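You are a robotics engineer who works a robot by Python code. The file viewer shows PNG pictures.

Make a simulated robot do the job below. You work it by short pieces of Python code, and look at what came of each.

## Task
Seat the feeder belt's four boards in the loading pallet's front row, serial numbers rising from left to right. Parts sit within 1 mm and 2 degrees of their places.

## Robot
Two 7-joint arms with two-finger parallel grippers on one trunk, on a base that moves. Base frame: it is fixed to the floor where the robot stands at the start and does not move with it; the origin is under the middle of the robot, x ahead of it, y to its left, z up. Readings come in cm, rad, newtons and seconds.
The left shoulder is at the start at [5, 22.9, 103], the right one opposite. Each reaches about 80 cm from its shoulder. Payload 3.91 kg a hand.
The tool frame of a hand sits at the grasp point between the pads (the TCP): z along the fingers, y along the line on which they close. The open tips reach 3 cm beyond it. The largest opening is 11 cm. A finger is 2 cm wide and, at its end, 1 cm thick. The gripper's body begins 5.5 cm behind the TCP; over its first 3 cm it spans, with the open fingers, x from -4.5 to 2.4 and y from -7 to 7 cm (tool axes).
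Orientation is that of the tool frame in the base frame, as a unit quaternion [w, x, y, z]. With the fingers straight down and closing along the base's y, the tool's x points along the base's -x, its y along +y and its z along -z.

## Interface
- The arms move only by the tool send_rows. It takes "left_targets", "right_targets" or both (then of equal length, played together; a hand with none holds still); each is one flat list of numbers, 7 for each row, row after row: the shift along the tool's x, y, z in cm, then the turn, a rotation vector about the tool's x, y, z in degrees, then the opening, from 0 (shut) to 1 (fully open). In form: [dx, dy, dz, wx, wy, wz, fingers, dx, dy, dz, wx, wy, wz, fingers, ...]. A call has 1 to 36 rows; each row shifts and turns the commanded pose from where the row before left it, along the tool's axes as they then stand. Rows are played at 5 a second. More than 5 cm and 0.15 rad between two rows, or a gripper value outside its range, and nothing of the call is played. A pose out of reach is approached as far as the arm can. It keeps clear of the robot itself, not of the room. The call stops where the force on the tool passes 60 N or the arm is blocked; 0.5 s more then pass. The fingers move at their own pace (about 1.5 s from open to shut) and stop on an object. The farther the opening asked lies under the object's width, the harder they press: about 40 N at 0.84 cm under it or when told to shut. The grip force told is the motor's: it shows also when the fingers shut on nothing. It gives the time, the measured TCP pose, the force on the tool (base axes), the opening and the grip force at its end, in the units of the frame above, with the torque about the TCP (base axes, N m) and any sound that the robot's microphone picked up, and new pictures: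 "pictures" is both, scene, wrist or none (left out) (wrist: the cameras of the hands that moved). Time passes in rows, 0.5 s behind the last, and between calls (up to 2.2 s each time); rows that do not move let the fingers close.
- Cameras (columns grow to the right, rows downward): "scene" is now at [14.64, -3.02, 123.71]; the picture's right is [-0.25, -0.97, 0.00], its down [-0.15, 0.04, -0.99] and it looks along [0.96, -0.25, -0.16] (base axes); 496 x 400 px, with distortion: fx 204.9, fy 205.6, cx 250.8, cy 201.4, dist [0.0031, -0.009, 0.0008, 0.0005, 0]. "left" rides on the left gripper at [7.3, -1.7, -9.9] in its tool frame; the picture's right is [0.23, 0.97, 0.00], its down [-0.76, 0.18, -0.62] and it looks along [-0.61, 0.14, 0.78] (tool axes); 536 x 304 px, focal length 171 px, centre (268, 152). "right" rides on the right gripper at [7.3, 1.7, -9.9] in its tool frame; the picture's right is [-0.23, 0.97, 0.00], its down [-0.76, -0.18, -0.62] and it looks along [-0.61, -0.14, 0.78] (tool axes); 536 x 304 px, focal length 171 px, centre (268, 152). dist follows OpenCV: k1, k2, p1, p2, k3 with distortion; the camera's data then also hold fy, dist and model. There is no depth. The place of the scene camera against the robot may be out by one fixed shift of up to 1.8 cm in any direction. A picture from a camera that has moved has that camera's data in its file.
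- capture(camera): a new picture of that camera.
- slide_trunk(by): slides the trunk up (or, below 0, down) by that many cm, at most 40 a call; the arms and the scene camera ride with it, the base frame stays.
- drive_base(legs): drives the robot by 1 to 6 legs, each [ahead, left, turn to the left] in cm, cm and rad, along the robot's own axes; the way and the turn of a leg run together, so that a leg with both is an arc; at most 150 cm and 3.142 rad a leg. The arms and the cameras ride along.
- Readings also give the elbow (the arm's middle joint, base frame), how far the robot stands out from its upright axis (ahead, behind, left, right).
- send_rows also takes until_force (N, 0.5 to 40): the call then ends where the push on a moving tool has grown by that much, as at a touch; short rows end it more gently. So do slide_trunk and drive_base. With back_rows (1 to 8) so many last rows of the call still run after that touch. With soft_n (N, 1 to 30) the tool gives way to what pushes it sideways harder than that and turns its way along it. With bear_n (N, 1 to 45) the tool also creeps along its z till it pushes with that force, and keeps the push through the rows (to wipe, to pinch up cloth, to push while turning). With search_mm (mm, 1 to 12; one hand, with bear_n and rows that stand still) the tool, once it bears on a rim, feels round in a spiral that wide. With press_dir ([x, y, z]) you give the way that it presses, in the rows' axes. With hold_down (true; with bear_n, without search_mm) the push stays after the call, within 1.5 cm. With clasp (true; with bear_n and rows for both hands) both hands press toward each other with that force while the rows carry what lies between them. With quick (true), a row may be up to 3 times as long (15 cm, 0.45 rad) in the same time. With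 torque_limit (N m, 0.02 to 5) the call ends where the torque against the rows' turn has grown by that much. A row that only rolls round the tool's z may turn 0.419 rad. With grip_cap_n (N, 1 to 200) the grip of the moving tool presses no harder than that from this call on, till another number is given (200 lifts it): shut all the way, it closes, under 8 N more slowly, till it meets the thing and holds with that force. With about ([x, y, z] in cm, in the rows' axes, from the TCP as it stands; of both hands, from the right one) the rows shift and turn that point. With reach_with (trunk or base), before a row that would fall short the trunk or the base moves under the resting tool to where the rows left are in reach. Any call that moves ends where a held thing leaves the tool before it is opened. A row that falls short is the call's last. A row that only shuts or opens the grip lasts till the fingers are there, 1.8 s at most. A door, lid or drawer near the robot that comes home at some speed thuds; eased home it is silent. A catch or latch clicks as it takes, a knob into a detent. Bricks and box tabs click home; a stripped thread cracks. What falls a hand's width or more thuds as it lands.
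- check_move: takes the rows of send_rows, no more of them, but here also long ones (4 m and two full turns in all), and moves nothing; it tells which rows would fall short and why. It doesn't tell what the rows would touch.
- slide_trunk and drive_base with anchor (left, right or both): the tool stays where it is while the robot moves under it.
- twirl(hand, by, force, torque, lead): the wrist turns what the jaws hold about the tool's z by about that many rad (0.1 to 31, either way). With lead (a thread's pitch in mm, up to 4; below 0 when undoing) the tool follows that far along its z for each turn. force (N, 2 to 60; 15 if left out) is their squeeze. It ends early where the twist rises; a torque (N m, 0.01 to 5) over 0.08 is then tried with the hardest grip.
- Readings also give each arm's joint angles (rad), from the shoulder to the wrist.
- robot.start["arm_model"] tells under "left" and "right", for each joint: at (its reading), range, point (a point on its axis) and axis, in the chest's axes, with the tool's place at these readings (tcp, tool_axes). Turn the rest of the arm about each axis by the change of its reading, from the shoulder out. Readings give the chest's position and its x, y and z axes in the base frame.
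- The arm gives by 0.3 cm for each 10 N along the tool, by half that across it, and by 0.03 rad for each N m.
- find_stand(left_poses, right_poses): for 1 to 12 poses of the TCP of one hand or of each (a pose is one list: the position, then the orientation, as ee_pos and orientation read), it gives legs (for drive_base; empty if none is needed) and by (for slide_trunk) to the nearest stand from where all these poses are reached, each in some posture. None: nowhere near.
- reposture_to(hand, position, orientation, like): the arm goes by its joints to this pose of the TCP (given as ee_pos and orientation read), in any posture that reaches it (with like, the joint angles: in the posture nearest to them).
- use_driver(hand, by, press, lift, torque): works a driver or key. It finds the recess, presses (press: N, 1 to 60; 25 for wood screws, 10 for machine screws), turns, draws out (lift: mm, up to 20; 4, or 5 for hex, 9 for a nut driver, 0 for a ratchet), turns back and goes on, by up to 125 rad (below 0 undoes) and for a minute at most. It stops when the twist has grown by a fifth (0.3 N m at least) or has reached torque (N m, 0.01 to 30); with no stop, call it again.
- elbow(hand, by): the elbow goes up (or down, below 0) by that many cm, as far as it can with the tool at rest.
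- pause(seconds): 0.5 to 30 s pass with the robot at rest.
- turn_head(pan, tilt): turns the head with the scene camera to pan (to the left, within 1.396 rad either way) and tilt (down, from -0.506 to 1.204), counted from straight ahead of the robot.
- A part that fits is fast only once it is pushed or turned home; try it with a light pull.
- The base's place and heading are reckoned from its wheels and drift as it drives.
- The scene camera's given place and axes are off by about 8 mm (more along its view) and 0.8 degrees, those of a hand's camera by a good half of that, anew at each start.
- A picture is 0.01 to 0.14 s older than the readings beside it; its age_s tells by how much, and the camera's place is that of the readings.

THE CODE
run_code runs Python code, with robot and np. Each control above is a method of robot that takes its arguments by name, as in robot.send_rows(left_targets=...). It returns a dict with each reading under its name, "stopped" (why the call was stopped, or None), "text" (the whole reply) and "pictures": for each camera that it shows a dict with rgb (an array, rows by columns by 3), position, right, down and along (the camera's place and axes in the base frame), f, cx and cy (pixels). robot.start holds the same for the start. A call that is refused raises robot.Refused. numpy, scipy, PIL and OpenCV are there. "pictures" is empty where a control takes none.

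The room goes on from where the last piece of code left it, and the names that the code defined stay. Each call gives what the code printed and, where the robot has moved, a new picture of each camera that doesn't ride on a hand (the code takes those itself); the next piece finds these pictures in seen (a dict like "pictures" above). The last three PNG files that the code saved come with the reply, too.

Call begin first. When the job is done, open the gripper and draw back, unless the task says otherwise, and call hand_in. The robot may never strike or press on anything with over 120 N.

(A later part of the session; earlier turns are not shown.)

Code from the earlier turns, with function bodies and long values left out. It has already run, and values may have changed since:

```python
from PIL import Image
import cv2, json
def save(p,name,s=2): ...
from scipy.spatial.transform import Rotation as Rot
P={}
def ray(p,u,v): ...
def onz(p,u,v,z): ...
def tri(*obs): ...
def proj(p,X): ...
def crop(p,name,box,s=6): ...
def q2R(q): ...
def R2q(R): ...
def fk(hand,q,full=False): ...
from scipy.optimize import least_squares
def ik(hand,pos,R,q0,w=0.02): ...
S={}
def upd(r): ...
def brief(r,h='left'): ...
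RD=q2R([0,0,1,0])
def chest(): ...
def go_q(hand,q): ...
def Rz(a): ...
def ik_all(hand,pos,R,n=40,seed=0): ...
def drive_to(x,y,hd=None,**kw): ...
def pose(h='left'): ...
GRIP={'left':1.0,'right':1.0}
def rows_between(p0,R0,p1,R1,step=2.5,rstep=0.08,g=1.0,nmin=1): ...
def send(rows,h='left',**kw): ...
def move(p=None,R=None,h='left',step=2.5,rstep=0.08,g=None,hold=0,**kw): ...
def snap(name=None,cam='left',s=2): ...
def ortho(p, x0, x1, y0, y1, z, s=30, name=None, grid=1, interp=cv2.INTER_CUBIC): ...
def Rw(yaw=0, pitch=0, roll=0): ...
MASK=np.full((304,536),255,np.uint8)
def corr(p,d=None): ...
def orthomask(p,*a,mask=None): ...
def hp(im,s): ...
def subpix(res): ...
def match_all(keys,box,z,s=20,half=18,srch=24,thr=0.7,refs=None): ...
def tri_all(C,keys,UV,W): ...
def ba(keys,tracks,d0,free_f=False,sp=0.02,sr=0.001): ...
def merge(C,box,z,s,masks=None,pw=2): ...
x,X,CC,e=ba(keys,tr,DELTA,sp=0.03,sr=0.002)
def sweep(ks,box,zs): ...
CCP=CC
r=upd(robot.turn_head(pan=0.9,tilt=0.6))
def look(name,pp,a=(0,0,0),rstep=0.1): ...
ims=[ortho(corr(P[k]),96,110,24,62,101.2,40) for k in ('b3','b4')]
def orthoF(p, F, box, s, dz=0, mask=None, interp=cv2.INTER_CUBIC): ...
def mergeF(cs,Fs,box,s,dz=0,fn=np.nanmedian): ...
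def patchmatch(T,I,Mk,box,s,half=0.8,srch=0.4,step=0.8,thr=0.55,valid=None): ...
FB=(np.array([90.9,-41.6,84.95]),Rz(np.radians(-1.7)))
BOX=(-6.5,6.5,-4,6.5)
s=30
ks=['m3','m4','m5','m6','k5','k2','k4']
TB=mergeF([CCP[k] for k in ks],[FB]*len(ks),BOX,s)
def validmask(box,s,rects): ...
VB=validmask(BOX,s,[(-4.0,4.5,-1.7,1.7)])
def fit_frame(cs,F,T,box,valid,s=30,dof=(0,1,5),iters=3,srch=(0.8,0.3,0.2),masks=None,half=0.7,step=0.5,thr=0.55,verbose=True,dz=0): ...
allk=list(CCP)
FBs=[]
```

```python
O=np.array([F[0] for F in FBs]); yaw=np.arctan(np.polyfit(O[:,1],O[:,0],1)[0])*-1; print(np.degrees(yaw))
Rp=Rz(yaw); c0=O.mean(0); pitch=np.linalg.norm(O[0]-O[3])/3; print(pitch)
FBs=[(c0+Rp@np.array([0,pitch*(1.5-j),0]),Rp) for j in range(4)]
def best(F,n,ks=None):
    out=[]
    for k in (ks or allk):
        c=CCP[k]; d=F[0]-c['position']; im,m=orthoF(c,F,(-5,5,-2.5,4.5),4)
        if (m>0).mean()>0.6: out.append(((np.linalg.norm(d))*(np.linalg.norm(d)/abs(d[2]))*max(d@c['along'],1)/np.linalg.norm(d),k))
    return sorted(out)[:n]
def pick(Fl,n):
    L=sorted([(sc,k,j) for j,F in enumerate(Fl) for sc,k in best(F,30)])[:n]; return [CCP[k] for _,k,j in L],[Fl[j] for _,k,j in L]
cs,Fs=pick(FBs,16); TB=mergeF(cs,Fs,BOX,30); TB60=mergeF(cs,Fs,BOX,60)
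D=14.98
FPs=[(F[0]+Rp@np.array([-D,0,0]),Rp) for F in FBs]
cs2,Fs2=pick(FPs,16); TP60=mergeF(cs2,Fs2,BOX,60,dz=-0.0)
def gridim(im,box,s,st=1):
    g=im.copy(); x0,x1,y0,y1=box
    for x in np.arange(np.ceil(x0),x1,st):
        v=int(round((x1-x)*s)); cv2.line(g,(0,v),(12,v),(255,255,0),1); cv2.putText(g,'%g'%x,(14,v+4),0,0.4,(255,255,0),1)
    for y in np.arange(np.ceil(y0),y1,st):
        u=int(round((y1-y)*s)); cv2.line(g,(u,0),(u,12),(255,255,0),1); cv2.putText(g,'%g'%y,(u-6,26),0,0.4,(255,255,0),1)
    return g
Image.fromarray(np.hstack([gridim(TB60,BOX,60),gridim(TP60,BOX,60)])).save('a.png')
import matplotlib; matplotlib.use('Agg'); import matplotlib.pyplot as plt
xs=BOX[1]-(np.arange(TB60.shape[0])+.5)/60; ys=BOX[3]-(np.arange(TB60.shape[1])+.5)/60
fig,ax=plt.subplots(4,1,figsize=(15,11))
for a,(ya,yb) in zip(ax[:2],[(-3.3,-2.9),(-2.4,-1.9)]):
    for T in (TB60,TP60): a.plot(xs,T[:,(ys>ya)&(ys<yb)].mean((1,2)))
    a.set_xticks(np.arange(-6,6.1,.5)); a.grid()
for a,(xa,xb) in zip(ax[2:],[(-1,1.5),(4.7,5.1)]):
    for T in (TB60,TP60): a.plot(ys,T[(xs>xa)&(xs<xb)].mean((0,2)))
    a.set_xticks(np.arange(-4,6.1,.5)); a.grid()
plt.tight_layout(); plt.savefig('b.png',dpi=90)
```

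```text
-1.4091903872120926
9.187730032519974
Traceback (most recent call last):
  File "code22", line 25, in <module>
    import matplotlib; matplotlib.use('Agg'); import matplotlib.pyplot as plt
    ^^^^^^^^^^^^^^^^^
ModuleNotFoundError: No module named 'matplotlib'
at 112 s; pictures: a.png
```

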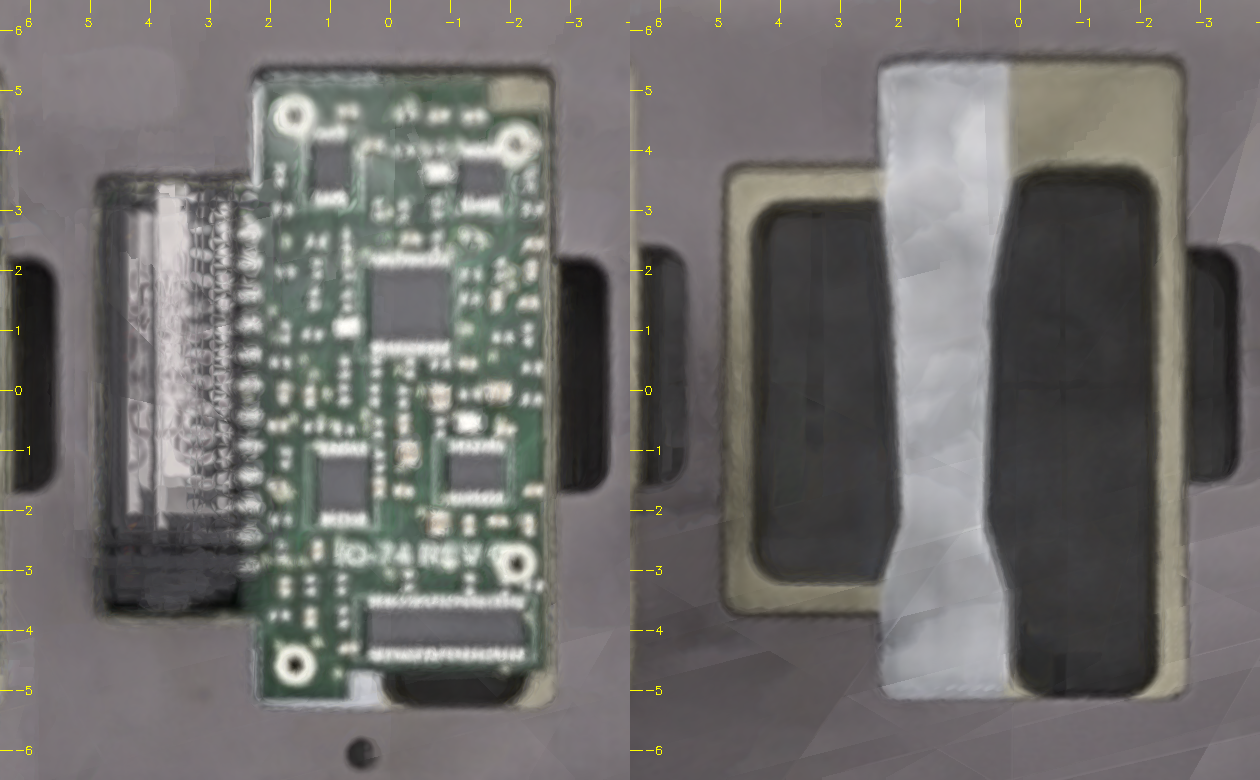

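```python
from scipy.ndimage import gaussian_filter1d as g1
def edges(T,axis,lo,hi,a,b,box=BOX,s=60,thr=1.0):
    xs=box[1]-(np.arange(T.shape[0])+.5)/s; ys=box[3]-(np.arange(T.shape[1])+.5)/s
    G=T.astype(float).mean(2)
    if axis=='x': c=xs; pr=G[:,(ys>lo)&(ys<hi)].mean(1)
    else: c=ys; pr=G[(xs>lo)&(xs<hi)].mean(0)
    d=g1(pr,1.5,order=1); out=[]
    for i in range(1,len(d)-1):
        if a<c[i]<b and abs(d[i])>thr and abs(d[i])>=abs(d[i-1]) and abs(d[i])>abs(d[i+1]):
            o=(d[i-1]-d[i+1])/(2*(d[i-1]-2*d[i]+d[i+1])); out.append('%.3f(%+.0f)'%(c[i]-o/s,d[i]))
    return ' '.join(out)
D=14.8
FPs=[(F[0]+Rp@np.array([-D,0,0]),Rp) for F in FBs]
cs2,Fs2=pick(FPs,20); TP60=mergeF(cs2,Fs2,BOX,60)
cs,Fs=pick(FBs,20); TB60=mergeF(cs,Fs,BOX,60)
for nm,args in [('far',('x',-2.4,-1.9,5,5.8)),('far2',('x',0.5,1.8,5,5.8)),('near',('x',-2.6,-2.3,-5.7,-5)),('near2',('x',0.2,0.6,-5.7,-5)),('near3',('x',0.9,1.9,-5.7,-4.9)),('notchfar',('x',-3.2,-2.9,1.8,2.6)),('notchnear',('x',-3.2,-2.9,-2,-1.3)),('tabfar',('x',2.6,4.5,3.3,4)),('tabnear',('x',2.6,4.5,-4.2,-3.4)),
  ('right',('y',4.7,5.1,-3.1,-2.4)),('right2',('y',-4.2,-2.2,-3.1,-2.3)),('notch',('y',-1,1.5,-4,-3.3)),('left',('y',3.9,5,1.9,2.7)),('left2',('y',-5,-4,1.9,2.7)),('tab',('y',-3,3,4.5,5.3))]:
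    print(nm,'\n   B',edges(TB60,*args),'\n   P',edges(TP60,*args))
# surface height from the pallet's holes and the P7 mark
CC=CCP
print('P7',sweep(('k3','k4','k7','k8','k9'),(81.5,85.3,-58.4,-54.6),np.arange(84.6,85.4,0.1)))
print('hole',sweep(('m0','m1','m2','m3','m4','m5','m6'),(84.3,85.6,-41.6,-40.3),np.arange(84.6,85.4,0.1)))
```

```text
far 
   B 5.420(-7) 5.210(+9) 
   P 5.414(-7) 5.240(+8)
far2 
   B 5.422(-7) 5.288(+7) 5.151(-1) 5.040(-2) 
   P 5.446(-5) 5.284(+10)
near 
   B -5.027(+1) -5.282(-4) 
   P -5.248(-8) -5.387(+2)
near2 
   B -5.288(-8) 
   P -5.155(-2) -5.319(-7)
near3 
   B -5.157(+14) -5.294(-6) 
   P -5.178(-1) -5.314(-7)
notchfar 
   B 2.224(-10) 
   P 2.237(-10) 1.914(+2) 1.864(+1)
notchnear 
   B -1.725(+10) 
   P -1.707(+6) -1.791(+6) -1.916(-1)
tabfar 
   B 3.624(-7) 3.460(+4) 
   P 3.632(-5) 3.489(+7) 3.450(+7)
tabnear 
   B -3.544(-2) -3.801(+7) 
   P -3.430(+8) -3.543(-1) -3.879(-7) -4.007(+3)
right 
   B -2.679(-5) -2.777(+4) 
   P -2.529(-2) -2.648(-5) -2.833(+6) -2.978(-1)
right2 
   B -2.400(-6) -2.568(+3) -2.794(+2) 
   P -2.678(-10) -2.803(+7)
notch 
   B -3.672(+9) -3.848(-1) 
   P -3.420(-2) -3.649(+9)
left 
   B 2.281(+11) 2.126(-9) 
   P 2.353(+10) 2.229(+5) 1.948(+1)
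left2 
   B 2.318(+3) 2.123(-8) 
   P 2.322(+4) 2.069(+2)
tab 
   B 5.108(-1) 4.922(-4) 4.780(-4) 4.614(+1) 
   P 5.000(-3) 4.858(+5)
P7 84.6:0.34 84.7:0.40 84.8:0.45 84.9:0.49 85.0:0.49 85.1:0.47 85.2:0.42 85.3:0.36 85.4:0.30
hole 84.6:0.18 84.7:0.33 84.8:0.55 84.9:0.76 85.0:0.90 85.1:0.88 85.2:0.70 85.3:0.45 85.4:0.24
at 112 s; pictures: none, as the robot has not moved
```

```python
TB=mergeF(cs,Fs,BOX,30); TP=mergeF(cs2,Fs2,BOX,30,dz=-0.2)
def coarse(c,o,z,yaws=np.arange(-10,10.1,2),rad=2.0):
    s=15; T=hp(cv2.resize(TB,None,fx=.5,fy=.5,interpolation=cv2.INTER_AREA),s)
    T=T[int((6.5-5)*s):int((6.5+4.5)*s),int((6.5-2)*s):int((6.5+2.4)*s)]; bestv=None
    for yw in yaws:
        F=(np.array([o[0],o[1],z]),Rz(np.radians(yw))); box=(-4.5-rad,5+rad,-2.4-rad,2+rad)
        im,m=orthoF(c,F,box,s); I=hp(im,s); I[m==0]=0
        _,mx,_,(u,v)=cv2.minMaxLoc(cv2.matchTemplate(I,T,cv2.TM_CCOEFF_NORMED))
        if bestv is None or mx>bestv[0]: bestv=(mx,(F[0]+F[1]@np.array([rad-v/s,rad-u/s,0]),F[1]))
    print('  coarse',round(bestv[0],2)); return bestv[1]
c3,c4=corr(P['b3']),corr(P['b4'])
F07=fit_frame([c3,c4],coarse(c3,(102.3,27),100.0),TB,BOX,VB,dof=(0,1,2,5))
F14=fit_frame([c3,c4],coarse(c4,(102.8,37.5),100.0),TB,BOX,VB,dof=(0,1,2,5))
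c1,c2=corr(P['b1']),corr(P['b2'])
F28=fit_frame([c1,c2],coarse(c1,(102,-4.5),100.0),TB,BOX,VB,dof=(0,1,2,5))
fit_frame([c1],F28,TB,BOX,VB,dof=range(6));fit_frame([c4],F07,TB,BOX,VB,dof=range(6))
bx2=(-5,5,1,6)
ims=[gridim(orthoF(c4,F07,bx2,70,dz)[0],bx2,70) for dz in (0.75,1.25)]+[gridim(orthoF(c1,F28,bx2,70,dz)[0],bx2,70) for dz in (0.75,1.25)]
Image.fromarray(np.hstack(ims)).save('a.png')
```

```text
coarse 0.34
  n [109, 89] med 0.11 o [102.19   26.989 101.052] ypr [-2.578  0.     0.   ]
  coarse 0.32
  n [81, 106] med 0.15 o [102.701  37.596 101.115] ypr [-2.236  0.     0.   ]
  coarse 0.4
  n [107, 103] med 0.12 o [101.529  -3.872 101.138] ypr [4.614 0.    0.   ]
  n [107] med 0.04 o [101.555  -3.872 101.062] ypr [ 4.712 -0.161 -0.387]
  n [89] med 0.05 o [102.116  27.046 101.17 ] ypr [-2.712  0.119 -0.567]
at 112 s; pictures: a.png
```

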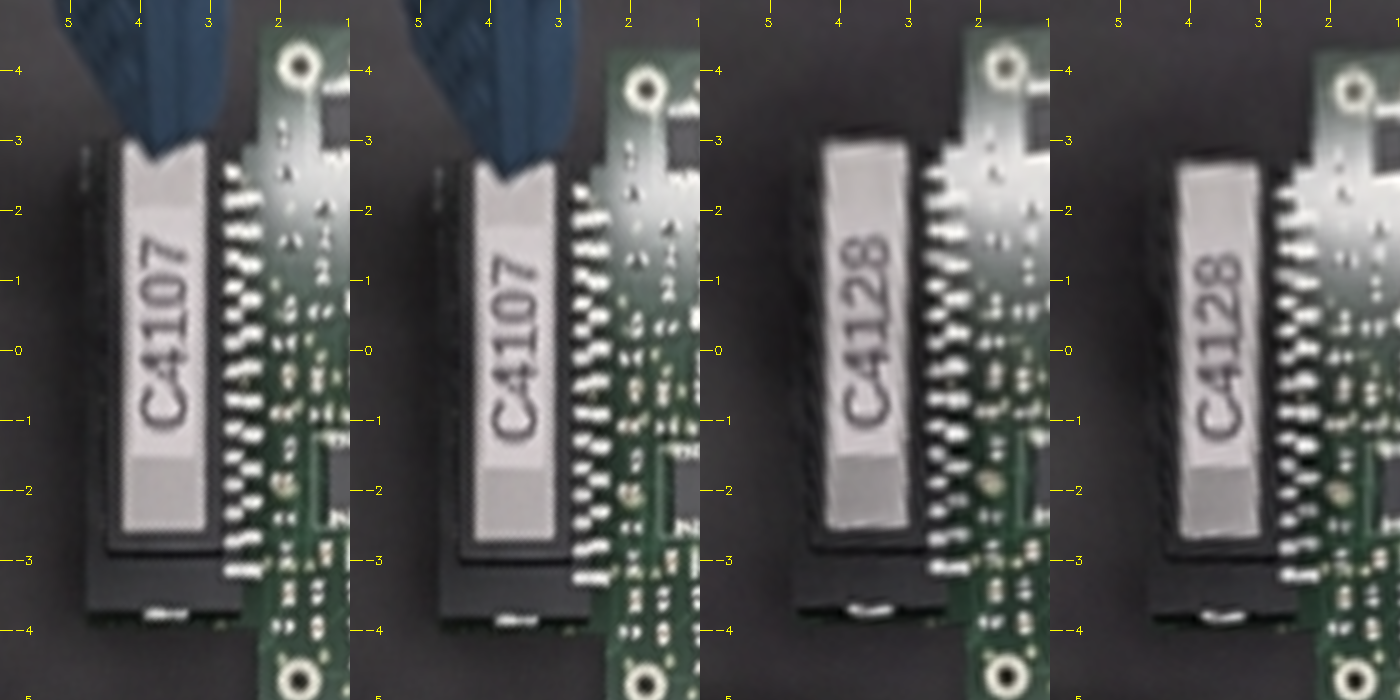

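```python
r=move([102.3,16,108],RD,g=3.8/11,hold=5); brief(r)
snap('g0')
r=move([102.3,16,104.8],RD,step=1,hold=2); brief(r)
r=move([102.3,16,103.3],RD,step=0.06,until_force=2.5); brief(r); print(r['text'][:300])
r=upd(robot.pause(seconds=0.6)); print(r['left_ee_pos'],r['left_mean force'])
snap('g1')
r=move([102.3,16,108],RD,step=1); brief(r)
```

```text
t 114.4 stop None | pos [102.32, 16.02, 107.88] q [0.0, -0.001, 1.0, 0.002] F [-0.2, 0.3, 0.0] T [0.01, -0.03, -0.03] w 3.73 g 0.1 
   J [1.279, 1.361, -1.035, 1.044, 1.388, -1.758, 0.52] elb [75.23, 29.09, 121.68] base [26.46, 4.96, -0.87] chest [26.71, 4.92, 123.07] out [46.0, 29.5, 70.3, 36.1]
t 115.7 stop None | pos [102.21, 16.0, 104.73] q [0.0, 0.003, 1.0, 0.0] F [0.5, -0.2, 0.1] T [-0.01, -0.01, -0.01] w 3.73 g 0.0 
   J [1.199, 1.368, -1.051, 1.054, 1.428, -1.67, 0.522] elb [75.45, 29.48, 120.95] base [26.46, 4.96, -0.87] chest [26.71, 4.92, 123.07] out [46.0, 29.5, 70.3, 36.1]
STOPPED stopped in row 21 (left hand): the force on the tool changed by as much as was asked; the commanded pose now lies on the row's line, as far along as the tool got
t 120.4 stop stopped in row 21 (left hand): the force on the tool changed by as much as was asked; the commanded pose now lies on the row's line, as far along as the tool got | pos [102.16, 15.91, 103.83] q [0.001, 0.003, 1.0, -0.001] F [0.4, 0.1, 0.2] T [-0.01, -0.02, -0.02] w 3.73 g 0.1 
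   J [1.171, 1.372, -1.054, 1.058, 1.442, -1.641, 0.525] elb [75.26, 29.33, 120.84] base [26.46, 4.96, -0.87] chest [26.71, 4.92, 123.07] out [46.0, 29.5, 70.2, 36.1]
time_s: 120.4
left_ee_pos: [102.16, 15.91, 103.83]
left_orientation: [0.001, 0.003, 1.0, -0.001]
left_ft_force: [0.4, 0.1, 0.2]
left_torque: [-0.01, -0.02, -0.02]
left_width: 3.73
left_gripper_force: 0.1
left_joint angles: [1.171, 1.372, -1.054, 1.058, 1.442, -1.641, 0.525]
left_elbow: [75.26, 29.33
[102.17, 15.89, 103.83] [-0.44, 0.2, -0.23]
t 122.5 stop None | pos [102.25, 16.06, 108.02] q [0.001, 0.0, 1.0, -0.001] F [0.1, 0.6, -0.8] T [0.0, 0.0, 0.02] w 3.73 g 0.2 
   J [1.264, 1.36, -1.009, 1.042, 1.381, -1.763, 0.518] elb [75.63, 28.88, 121.32] base [26.46, 4.96, -0.87] chest [26.71, 4.92, 123.07] out [46.0, 29.5, 70.4, 36.1]
at 122 s; pictures: scene, g0.png, g1.png
```

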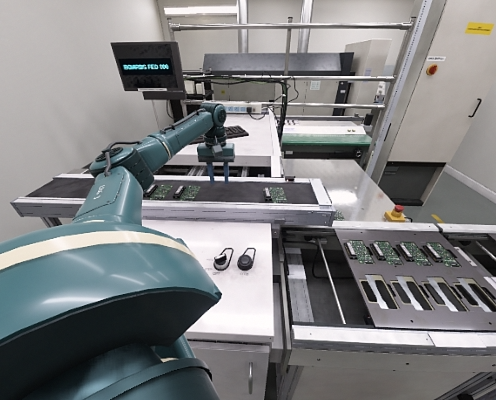

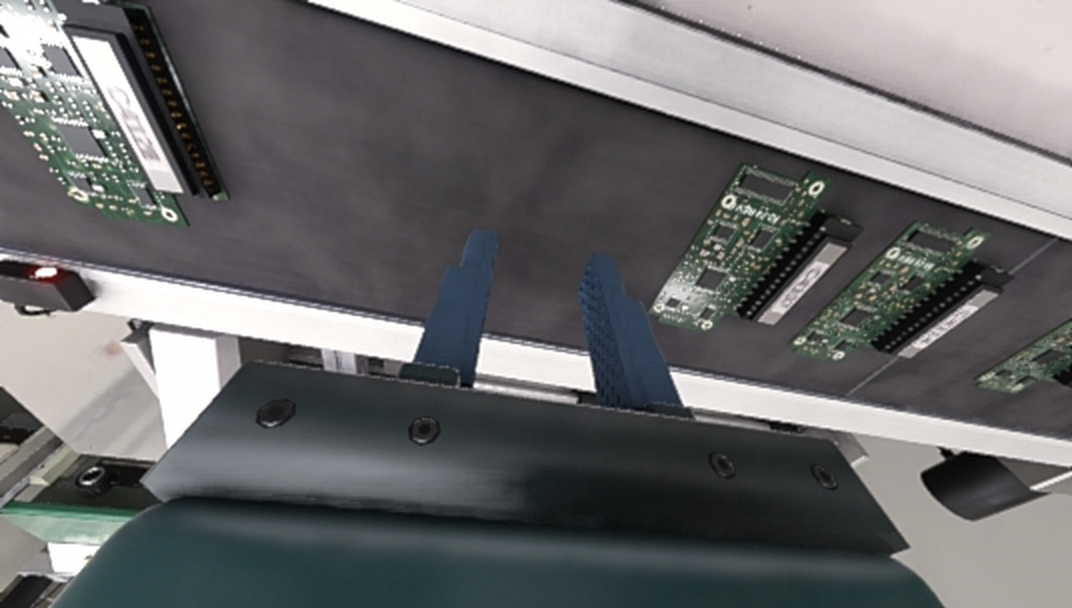

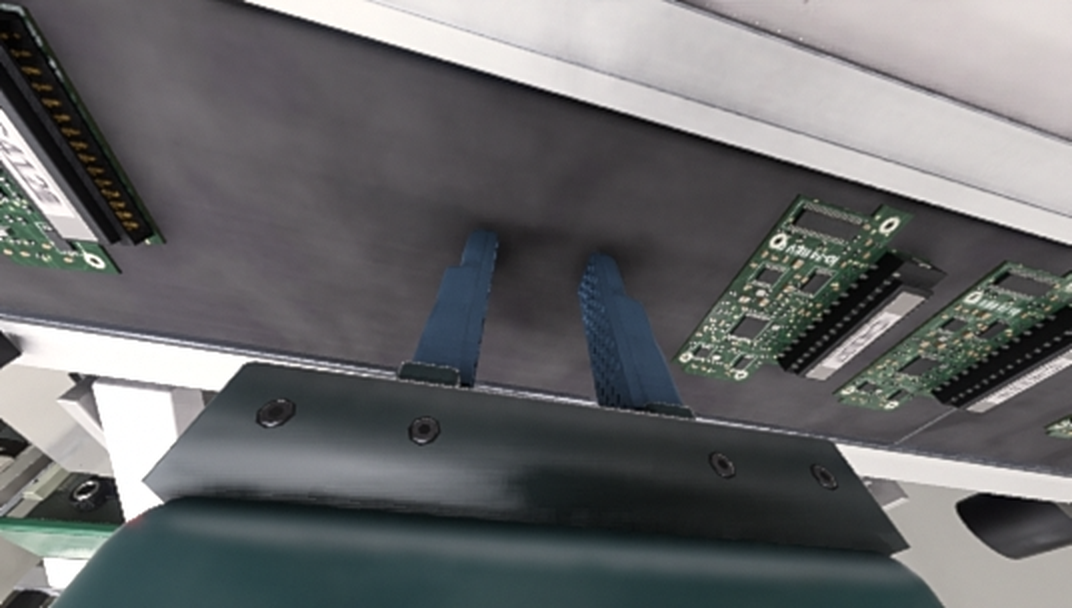

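```python
kk=[k for k in P if 'tcp' in P[k] and k!='rb']
def Cmat(p):
    C=np.stack([p['right'],p['down'],p['along']],1); U,_,Vt=np.linalg.svd(C); return U@Vt
Rtc=Rot.from_matrix([P[k]['R'].T@Cmat(P[k]) for k in kk]).mean().as_matrix()
ptc=np.mean([(Cmat(P[k])@Rtc.T).T@(P[k]['position']-P[k]['tcp']) for k in kk],0)
print(ptc,np.std([(Cmat(P[k])@Rtc.T).T@(P[k]['position']-P[k]['tcp']) for k in kk],0))
def toolpose(p):
    R=Cmat(p)@Rtc.T; return np.array(p['position'])-R@ptc,R
CT=corr(dict(position=ptc,right=Rtc[:,0],down=Rtc[:,1],along=Rtc[:,2],f=170.6,cx=268.,cy=152.))  # true camera in the tool frame
def mask_for(w):
    m=np.full((304,536),255,np.uint8)
    cv2.fillPoly(m,[(np.array([(0,608),(40,600),(135,480),(240,358),(395,358),(700,400),(830,430),(915,548),(960,608)])/2).astype(np.int32)],0)
    for sg in (-1,1):
        for (z0,z1,t) in ((0.3,3.1,1.1),(-5.5,0.9,1.9)):
            pts=np.array([[x,sg*(w/2+y),z] for x in(-1.15,1.15) for y in(-0.1,t) for z in(z0,z1)])
            cv2.fillConvexPoly(m,cv2.convexHull(np.round(proj(CT,pts)).astype(np.int32)),0)
    return m
def over(p,pts,name,s=4,box=(180,60,360,220),m=None):
    im=cv2.resize(p['rgb'][box[1]:box[3],box[0]:box[2]],None,fx=s,fy=s,interpolation=cv2.INTER_CUBIC)
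    for u,v in pts: cv2.circle(im,(int(round((u-box[0])*s)),int(round((v-box[1])*s))),2,(255,0,0),-1)
    Image.fromarray(im).save(name)
pts=np.array([[x,sg*(3.73/2+y),z] for sg in(-1,1) for x in(-1,1) for y in(0,1) for z in(3,0,-3)])
over(P['g0'],proj(CT,pts),'a.png',6)
def servo(p,R,tol=0.035,rtol=0.12,n=4,**kw):
    p=np.array(p,float)
    for i in range(n):
        t,Rt=toolpose(snap()); e=np.linalg.norm(p-t); er=np.degrees(np.linalg.norm(Rot.from_matrix(Rt.T@R).as_rotvec()))
        if e<tol and er<rtol: break
        r=send(rows_between(t,Rt,p,R,1.0,0.05,GRIP['left'])+[[0]*6+[GRIP['left']]],**kw)
        if r['stopped']: print('STOPPED',r['stopped']); break
    t,Rt=toolpose(snap()); print('  servo',i,'err',t-p,np.degrees(Rot.from_matrix(Rt@R.T).as_rotvec()))
GP=np.array([0,3.63,0])
def grasp_pose(F,h): return F[0]+F[1]@GP+[0,0,h],F[1]@RD
pg,Rg=grasp_pose(F07,6.0)
r=move(pg,Rg,hold=1); servo(pg,Rg)
p=snap('g2'); c=corr(p)
Fn=fit_frame([c],F07,TB,BOX,VB,dof=(0,1,5),masks=[mask_for(p['w'])]); fit_frame([c],F07,TB,BOX,VB,dof=(0,1,2,5),masks=[mask_for(p['w'])])
```

```text
[ 7.313 -1.697 -9.863] [0.087 0.079 0.067]
  servo 3 err [ 0.111 -0.024  0.079] [0.144 0.002 0.308]
  n [61] med 0.03 o [102.254  27.005 101.052] ypr [-2.597  0.     0.   ]
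  n [61] med 0.04 o [102.247  27.007 101.074] ypr [-2.599  0.     0.   ]
at 126 s; pictures: scene, a.png, g2.png
```

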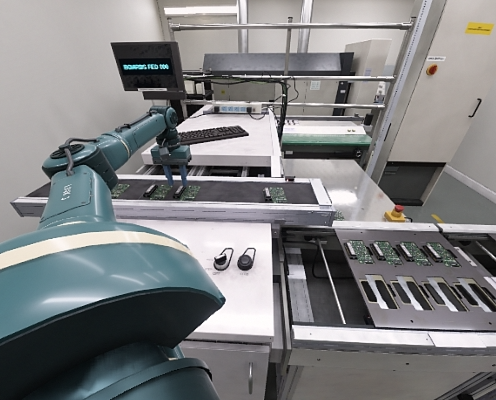

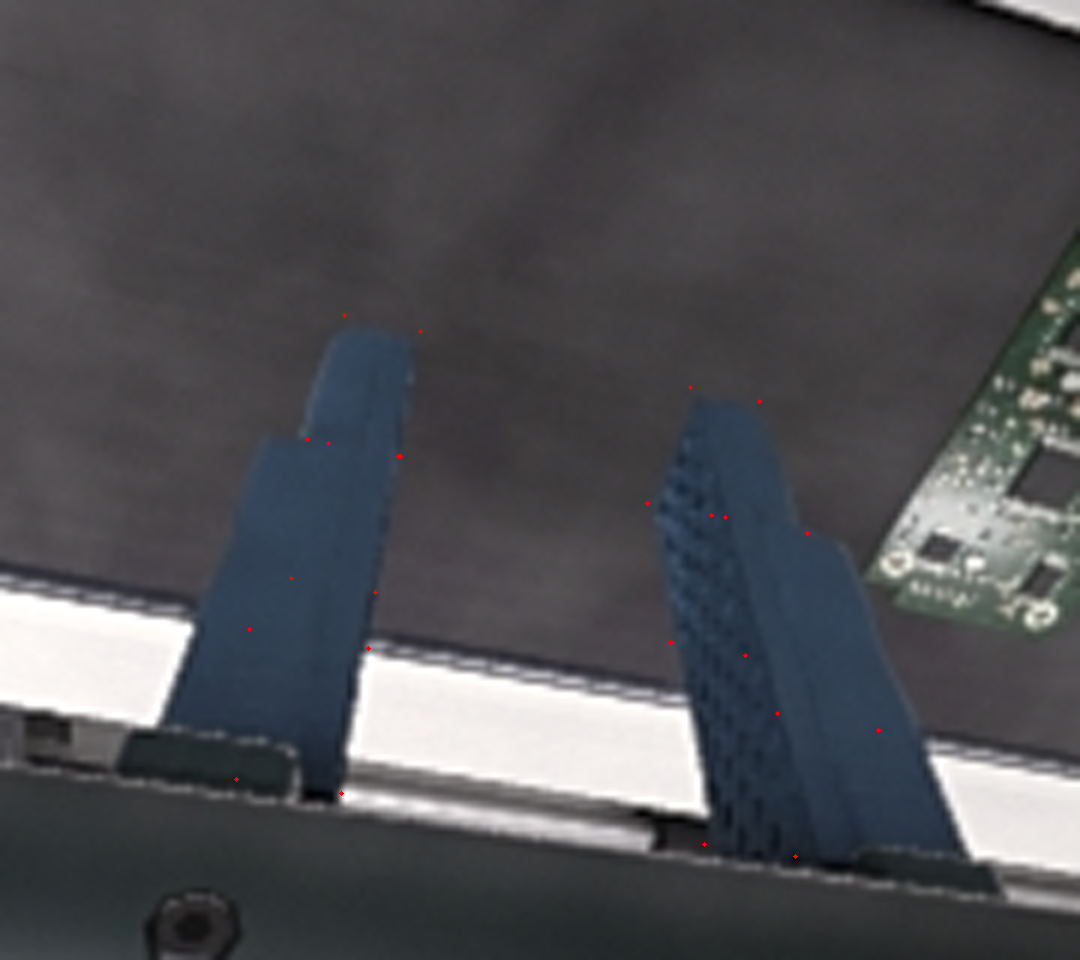

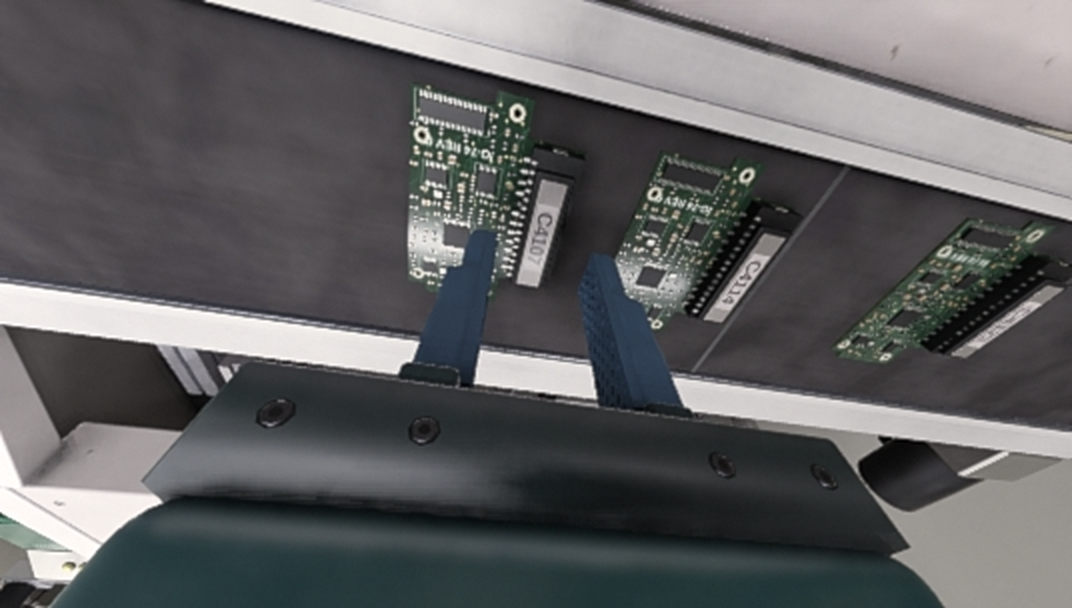

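```python
def rep(tag):
    p=snap(); t,Rt=toolpose(p); c=corr(p)
    Fv=fit_frame([c],Fn,TB,BOX,VB,dof=(0,1,2,5),masks=[mask_for(p['w'])],iters=2,srch=(0.4,0.2),verbose=False)
    print(tag,'read',np.array(S['left_ee_pos'])-pg,'cam',t-pg,np.degrees(Rot.from_matrix(Rt@Rg.T).as_rotvec()),'board',Fv[0]-Fn[0],round(np.degrees(Rot.from_matrix(Fv[1]@Fn[1].T).as_rotvec())[2],2),S['left_joint angles'],S['chest position'])
g=GRIP['left']
rep('now'); upd(robot.pause(seconds=1)); rep('pause'); upd(robot.pause(seconds=1)); rep('pause')
for d in ([0.05,0,0],[0.05,0,0],[0.05,0,0],[-0.05,0,0],[-0.05,0,0],[0,0.05,0],[0,0.05,0],[0,-0.1,0],[0,0,0]):
    send([d+[0,0,0,g],[0]*6+[g]]); rep(str(d))
```

```text
now read [ 0.077 -0.025  0.028] cam [ 0.111 -0.024  0.079] [0.144 0.002 0.308] board [-0.007  0.003  0.022] -0.0 [1.15, 1.56, -1.012, 0.883, 1.477, -1.676, 0.147] [26.71, 4.92, 123.07]
pause read [ 0.077 -0.045  0.018] cam [ 0.109 -0.031  0.068] [0.167 0.012 0.297] board [-0.013  0.009  0.036] -0.02 [1.15, 1.56, -1.012, 0.883, 1.477, -1.676, 0.147] [26.71, 4.92, 123.07]
pause read [ 0.077 -0.035  0.018] cam [ 0.109 -0.03   0.068] [0.167 0.012 0.303] board [-0.013  0.007  0.034] 0.0 [1.15, 1.56, -1.012, 0.883, 1.477, -1.676, 0.147] [26.71, 4.92, 123.07]
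[0.05, 0, 0] read [ 0.077 -0.085  0.108] cam [-0.01  -0.1    0.167] [0.232 0.033 0.143] board [-0.138 -0.067 -0.001] -0.19 [1.152, 1.56, -1.009, 0.883, 1.473, -1.679, 0.147] [26.71, 4.92, 123.07]
[0.05, 0, 0] read [-0.083 -0.015  0.248] cam [-0.143 -0.073  0.171] [ 0.206 -0.078  0.228] board [-0.154 -0.049  0.01 ] -0.11 [1.148, 1.566, -1.012, 0.892, 1.478, -1.677, 0.15] [26.71, 4.93, 123.07]
[0.05, 0, 0] read [-0.083 -0.015  0.238] cam [-0.137 -0.072  0.158] [ 0.204 -0.058  0.238] board [-0.153 -0.049  0.005] -0.09 [1.148, 1.566, -1.012, 0.892, 1.478, -1.677, 0.15] [26.71, 4.92, 123.07]
[-0.05, 0, 0] read [-0.083 -0.025  0.238] cam [-0.137 -0.074  0.158] [ 0.201 -0.058  0.228] board [-0.152 -0.04   0.001] -0.08 [1.148, 1.566, -1.012, 0.892, 1.478, -1.677, 0.15] [26.71, 4.92, 123.07]
[-0.05, 0, 0] read [-0.053 -0.065  0.258] cam [ 0.088 -0.032  0.173] [ 0.182 -0.023  0.195] board [-0.032 -0.052  0.041] -0.09 [1.15, 1.56, -1.009, 0.881, 1.473, -1.679, 0.143] [26.71, 4.92, 123.07]
[0, 0.05, 0] read [-0.053 -0.045  0.268] cam [ 0.088 -0.018  0.184] [ 0.193 -0.026  0.212] board [-0.035 -0.058  0.053] -0.09 [1.15, 1.56, -1.009, 0.881, 1.473, -1.679, 0.143] [26.71, 4.92, 123.07]
[0, 0.05, 0] read [-0.043  0.155  0.108] cam [-0.064  0.09   0.154] [0.178 0.046 0.212] board [-0.184 -0.06   0.116] -0.07 [1.148, 1.562, -1.011, 0.88, 1.477, -1.676, 0.141] [26.71, 4.92, 123.07]
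[0, -0.1, 0] read [-0.093 -0.015  0.088] cam [-0.059  0.041  0.072] [0.18  0.06  0.299] board [-0.119 -0.014  0.049] -0.02 [1.145, 1.564, -1.012, 0.887, 1.48, -1.674, 0.147] [26.72, 4.92, 123.07]
[0, 0, 0] read [-0.083 -0.035  0.098] cam [-0.057  0.027  0.083] [0.156 0.049 0.296] board [-0.123 -0.015  0.053] -0.07 [1.145, 1.564, -1.012, 0.887, 1.48, -1.674, 0.147] [26.72, 4.92, 123.07]
at 133 s; pictures: scene
```

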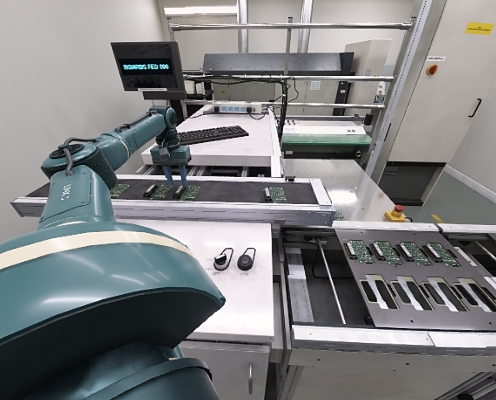

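```python
def see_board(F,name=None,dof=(0,1,2,5),srch=(0.6,0.25),verbose=False):
    p=snap(name); c=corr(p)
    Fv=fit_frame([c],F,TB,BOX,VB,dof=dof,masks=[mask_for(p['w'])],iters=len(srch),srch=srch,verbose=verbose)
    return p,Fv
def goto_board(F,h,tol=0.08,n=4,**kw):
    for i in range(n+1):
        p,F=see_board(F); t,Rt=toolpose(p); pg,Rg=grasp_pose(F,h)
        e=pg-t; er=np.degrees(Rot.from_matrix(Rg@Rt.T).as_rotvec()); print('  err',e,er)
        if (np.abs(e).max()<tol and np.abs(er).max()<0.3) or i==n: break
        r=send(rows_between(t,Rt,pg,Rg,0.4,0.03,GRIP['left'])+[[0]*6+[GRIP['left']]],**kw)
        if r['stopped']: print('STOPPED',r['stopped']); break
    return F
F07=goto_board(Fn,4.9,tol=0.12,n=2,until_force=4)
F07=goto_board(F07,3.27,tol=0.08,n=3,until_force=4)
brief(S); p=snap('g3'); crop(p,'a.png',(170,40,370,200),6)
```

```text
err [ 0.003 -0.025 -1.13 ] [-0.156 -0.049 -0.367]
  err [ 0.009  0.029 -0.071] [ 0.035  0.264 -0.018]
  err [ 0.009  0.03  -1.701] [ 0.035  0.264 -0.015]
  err [-0.009 -0.025  0.018] [ 0.072  0.308 -0.058]
  err [-0.054 -0.015  0.073] [ 0.133 -0.211 -0.111]
t 136.6 stop None | pos [102.41, 30.58, 104.29] q [-0.002, 0.023, 1.0, -0.002] F [0.3, 0.3, 0.8] T [-0.01, 0.02, 0.03] w 3.73 g 0.1 
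   J [1.079, 1.566, -1.065, 0.881, 1.562, -1.585, 0.138] elb [72.44, 34.13, 122.9] base [26.46, 4.96, -0.87] chest [26.71, 4.92, 123.07] out [34.8, 29.5, 80.0, 36.1]
at 137 s; pictures: scene, g3.png, a.png
```

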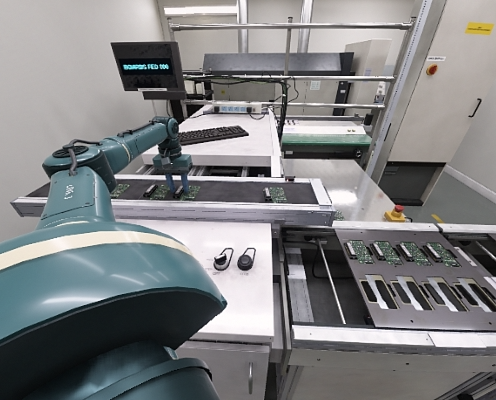

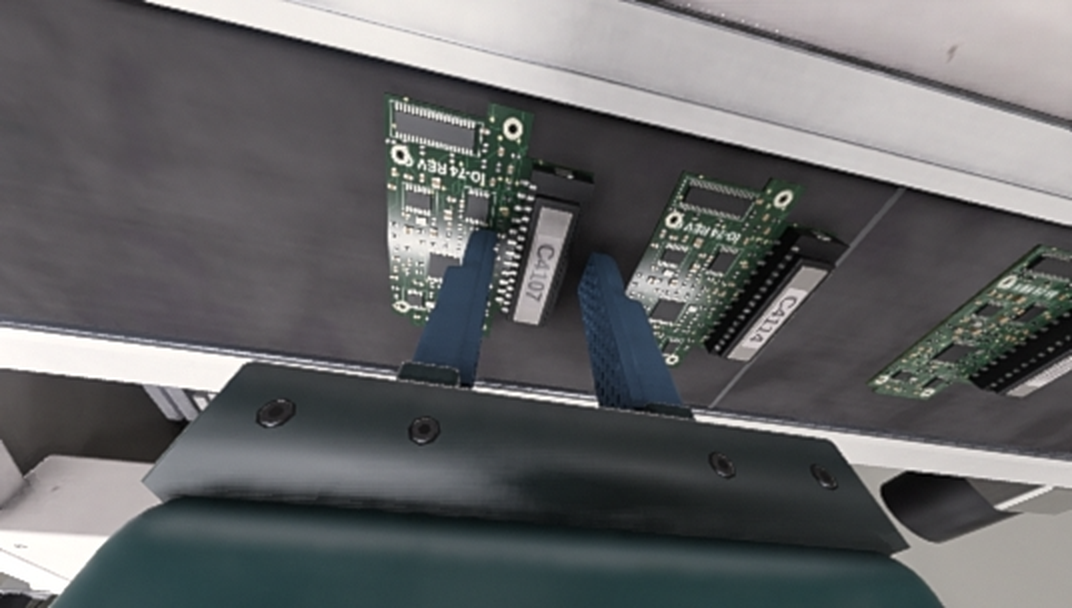

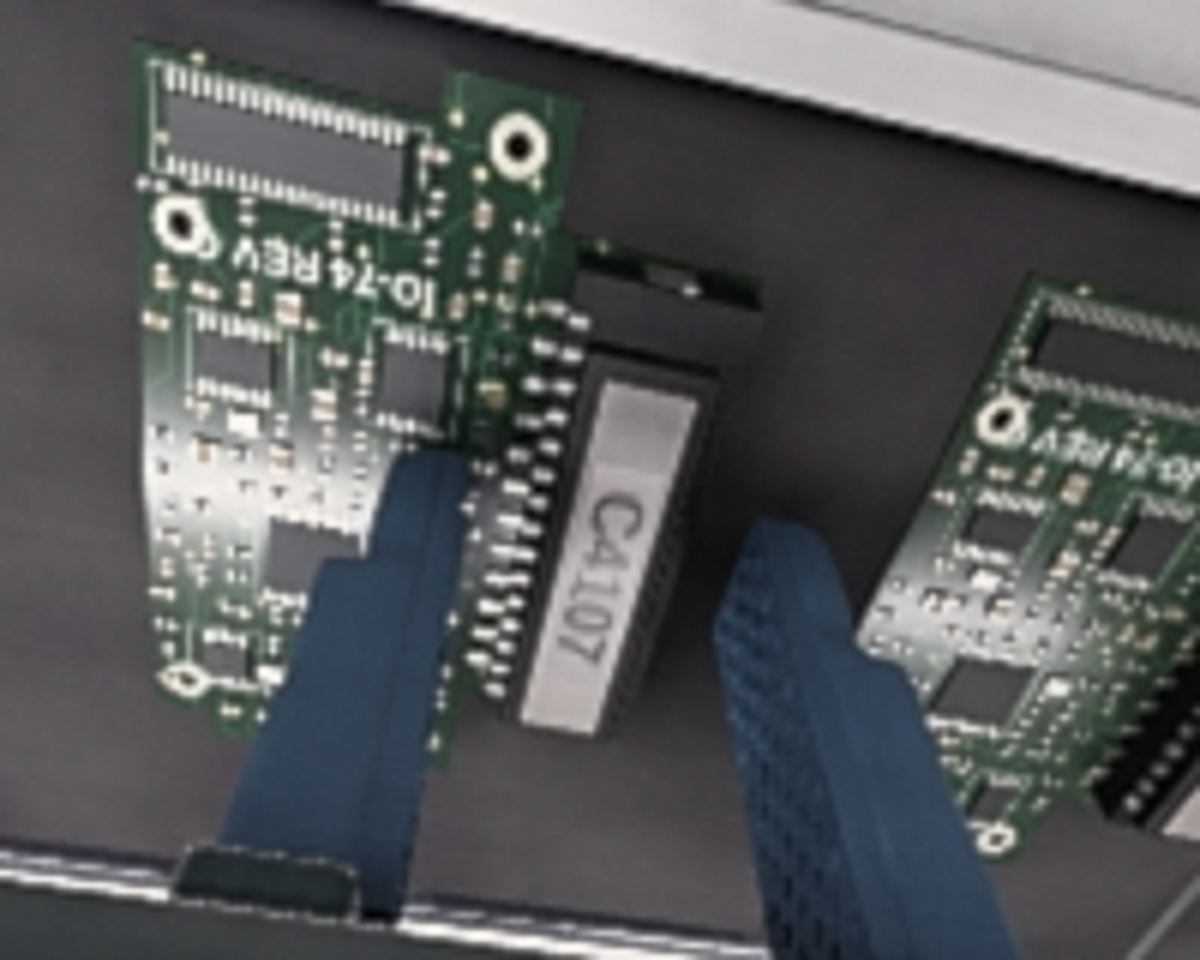

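```python
def inhand(p,F):
    t,Rt=toolpose(p); return Rt.T@(F[0]-t),Rt.T@F[1]
def held(H,name=None):
    p=snap(name); t,Rt=toolpose(p); F=(t+Rt@H[0],Rt@H[1])
    F=fit_frame([corr(p)],F,TB,BOX,VB,dof=range(6),masks=[mask_for(p['w'])],srch=(0.6,0.25,0.2),verbose=False)
    H=inhand(p,F); print('  in hand',H[0],Rot.from_matrix(RD@H[1]).as_euler('ZYX',degrees=True),'world ypr',Rot.from_matrix(F[1]).as_euler('ZYX',degrees=True),'w',p['w'])
    return p,F,H
H=inhand(p,F07); _,_,H=held(H)
GRIP['left']=0.0
r=send([[0]*6+[0.0]]*3,grip_cap_n=15); brief(r)
_,_,H=held(H,'g4')
r=move(pose()[0]+[0,0,2.0],step=0.4,hold=2); brief(r)
p,_,H=held(H,'g5'); crop(p,'a.png',(170,40,370,200),6)
```

```text
in hand [ 0.033 -3.649  3.212] [-0.23  -1.104 -0.537] world ypr [-2.868 -0.9   -0.68 ] w 3.73
t 139.1 stop None | pos [102.42, 30.57, 104.31] q [-0.002, 0.023, 1.0, -0.002] F [0.3, -0.3, 0.7] T [0.0, -0.01, 0.03] w 2.03 g 11.9 
   J [1.079, 1.566, -1.065, 0.881, 1.562, -1.585, 0.138] elb [72.44, 34.13, 122.9] base [26.46, 4.96, -0.87] chest [26.71, 4.92, 123.07] out [34.8, 29.5, 80.0, 36.1]
  in hand [ 0.041 -3.562  3.233] [ 0.169 -0.069 -0.001] world ypr [-2.472  0.12  -0.146] w 2.03
t 141.0 stop None | pos [102.23, 30.57, 106.42] q [-0.002, 0.023, 1.0, -0.001] F [1.1, 1.3, -0.4] T [0.02, 0.01, -0.01] w 2.03 g 12.2 
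   J [1.119, 1.566, -1.018, 0.885, 1.506, -1.651, 0.14] elb [72.83, 34.24, 123.07] base [26.46, 4.96, -0.87] chest [26.72, 4.92, 123.07] out [34.8, 29.5, 79.9, 36.1]
  in hand [ 0.043 -3.561  3.229] [ 0.183 -0.092  0.115] world ypr [-2.397  0.049  0.059] w 2.03
at 141 s; pictures: scene, g4.png, g5.png, a.png
```

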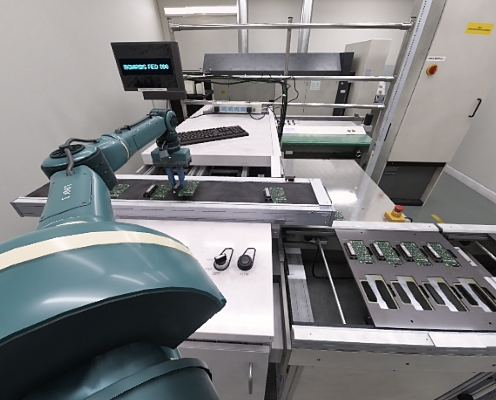

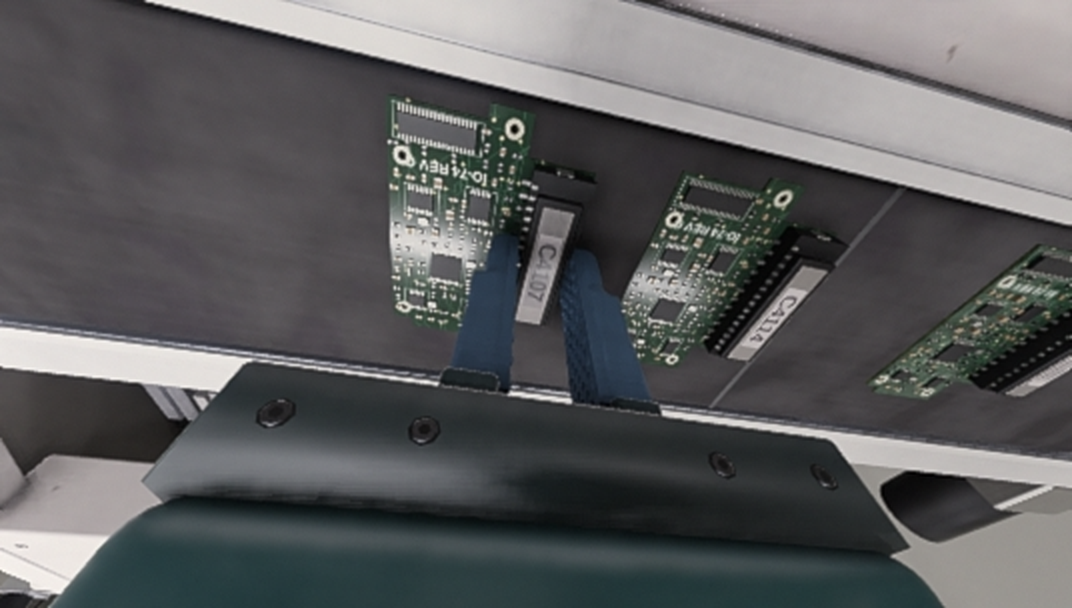

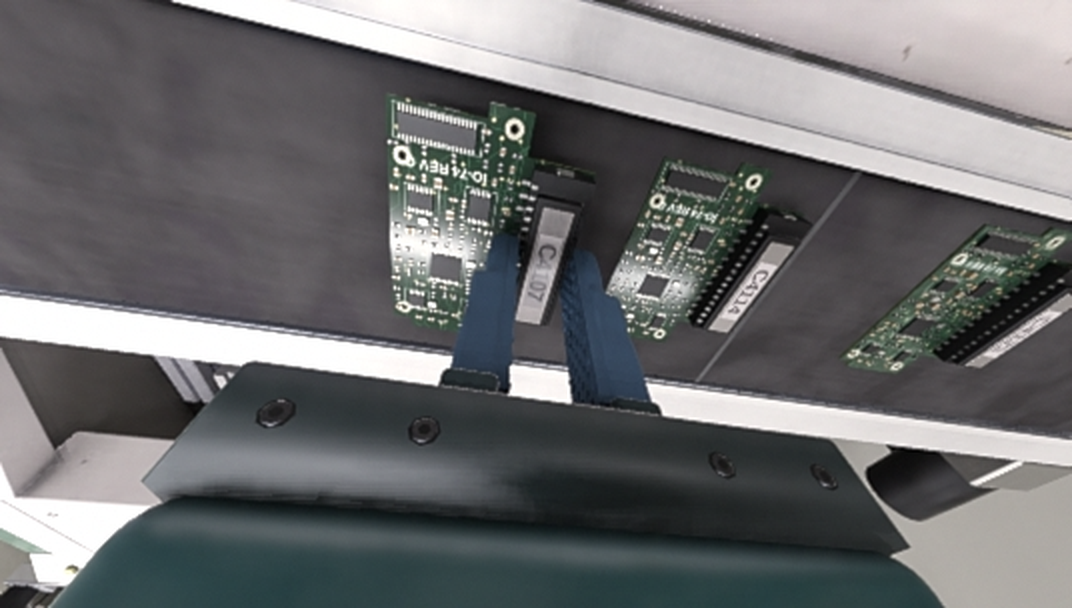

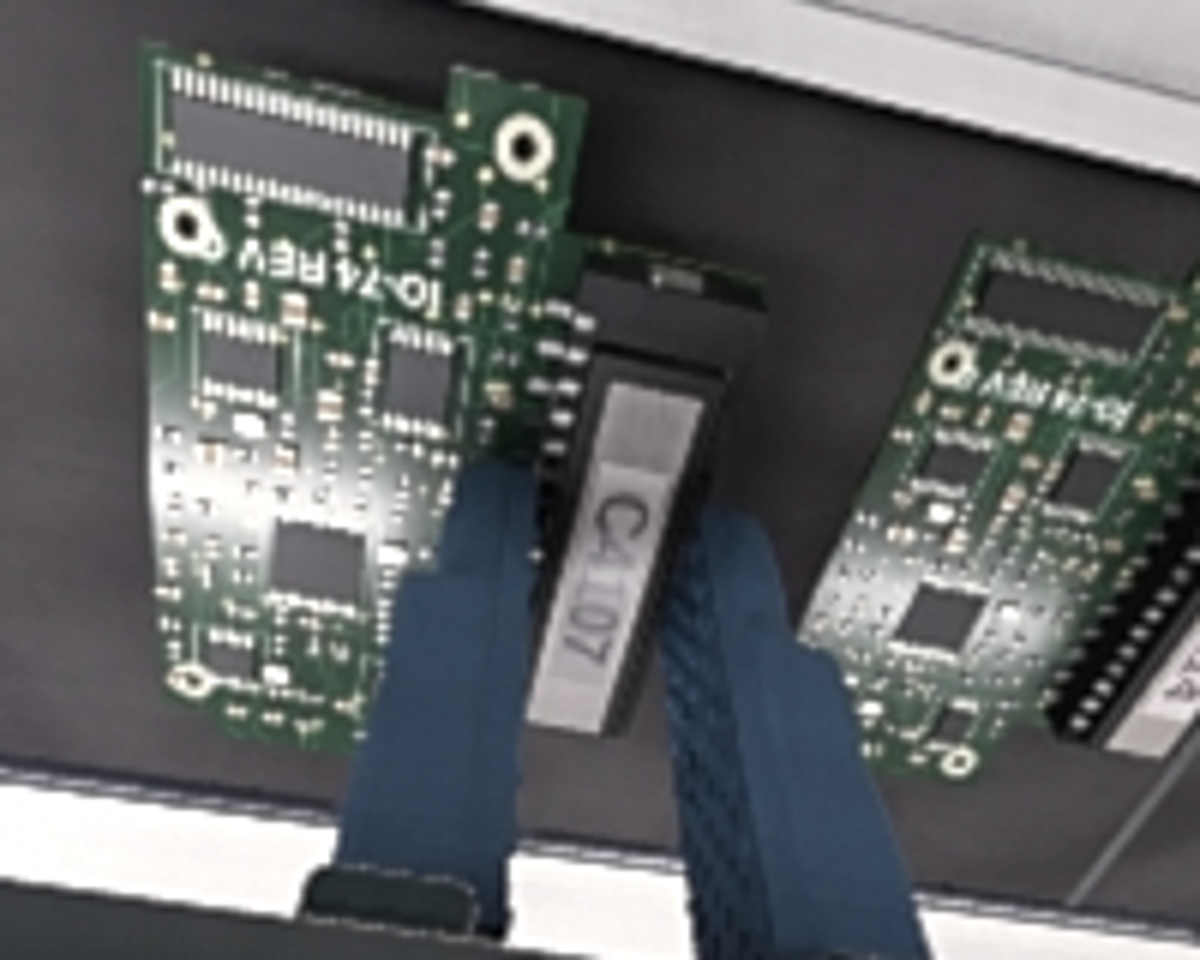

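```python
r=move([98,25,112],RD,step=1.5); brief(r)
r=drive_to(27,26); brief(r)
p=look('b5',[104,52,107.5])
c=corr(p); F21=fit_frame([c],coarse(c,(102.9,53.5),101.08),TB,BOX,VB,dof=(0,1,2,5),masks=[mask_for(2.03)])
save(p,'b.png'); Image.fromarray(np.rot90(orthoF(c,F21,(-4,4,2,5.5),110,1.25)[0],-1).copy()).save('a.png')
_,_,H=held(H)
```

```text
t 143.1 stop None | pos [98.15, 24.9, 111.86] q [0.001, 0.001, 1.0, 0.0] F [1.0, 0.1, -0.7] T [0.01, 0.01, 0.01] w 2.03 g 12.1 
   J [1.154, 1.656, -0.941, 1.239, 1.532, -1.784, 0.457] elb [71.07, 36.14, 124.56] base [26.46, 4.96, -0.87] chest [26.71, 4.92, 123.07] out [36.5, 29.5, 72.9, 36.1]
t 145.6 stop None | pos [98.92, 45.88, 111.8] q [0.0, 0.002, 1.0, 0.004] F [0.2, 0.7, -0.7] T [-0.01, -0.03, -0.03] w 2.03 g 12.1 
   J [1.152, 1.656, -0.939, 1.241, 1.529, -1.787, 0.459] elb [71.96, 56.94, 124.68] base [27.61, 26.09, -0.871] chest [27.67, 25.8, 123.08] out [36.4, 29.5, 72.9, 36.1]
b5 None [104.22, 51.81, 107.34] [1.136, 1.513, -0.923, 0.791, 1.403, -1.7, 0.127] [74.51, 53.59, 122.86] [27.66, 25.79, 123.08]
  coarse 0.36
  n [47] med 0.07 o [102.789  53.594 101.01 ] ypr [-0.894  0.     0.   ]
  in hand [ 0.04  -3.564  3.232] [ 0.115 -0.063  0.045] world ypr [-0.093 -0.286  0.103] w 2.03
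at 147 s; pictures: scene, b.png, a.png
```

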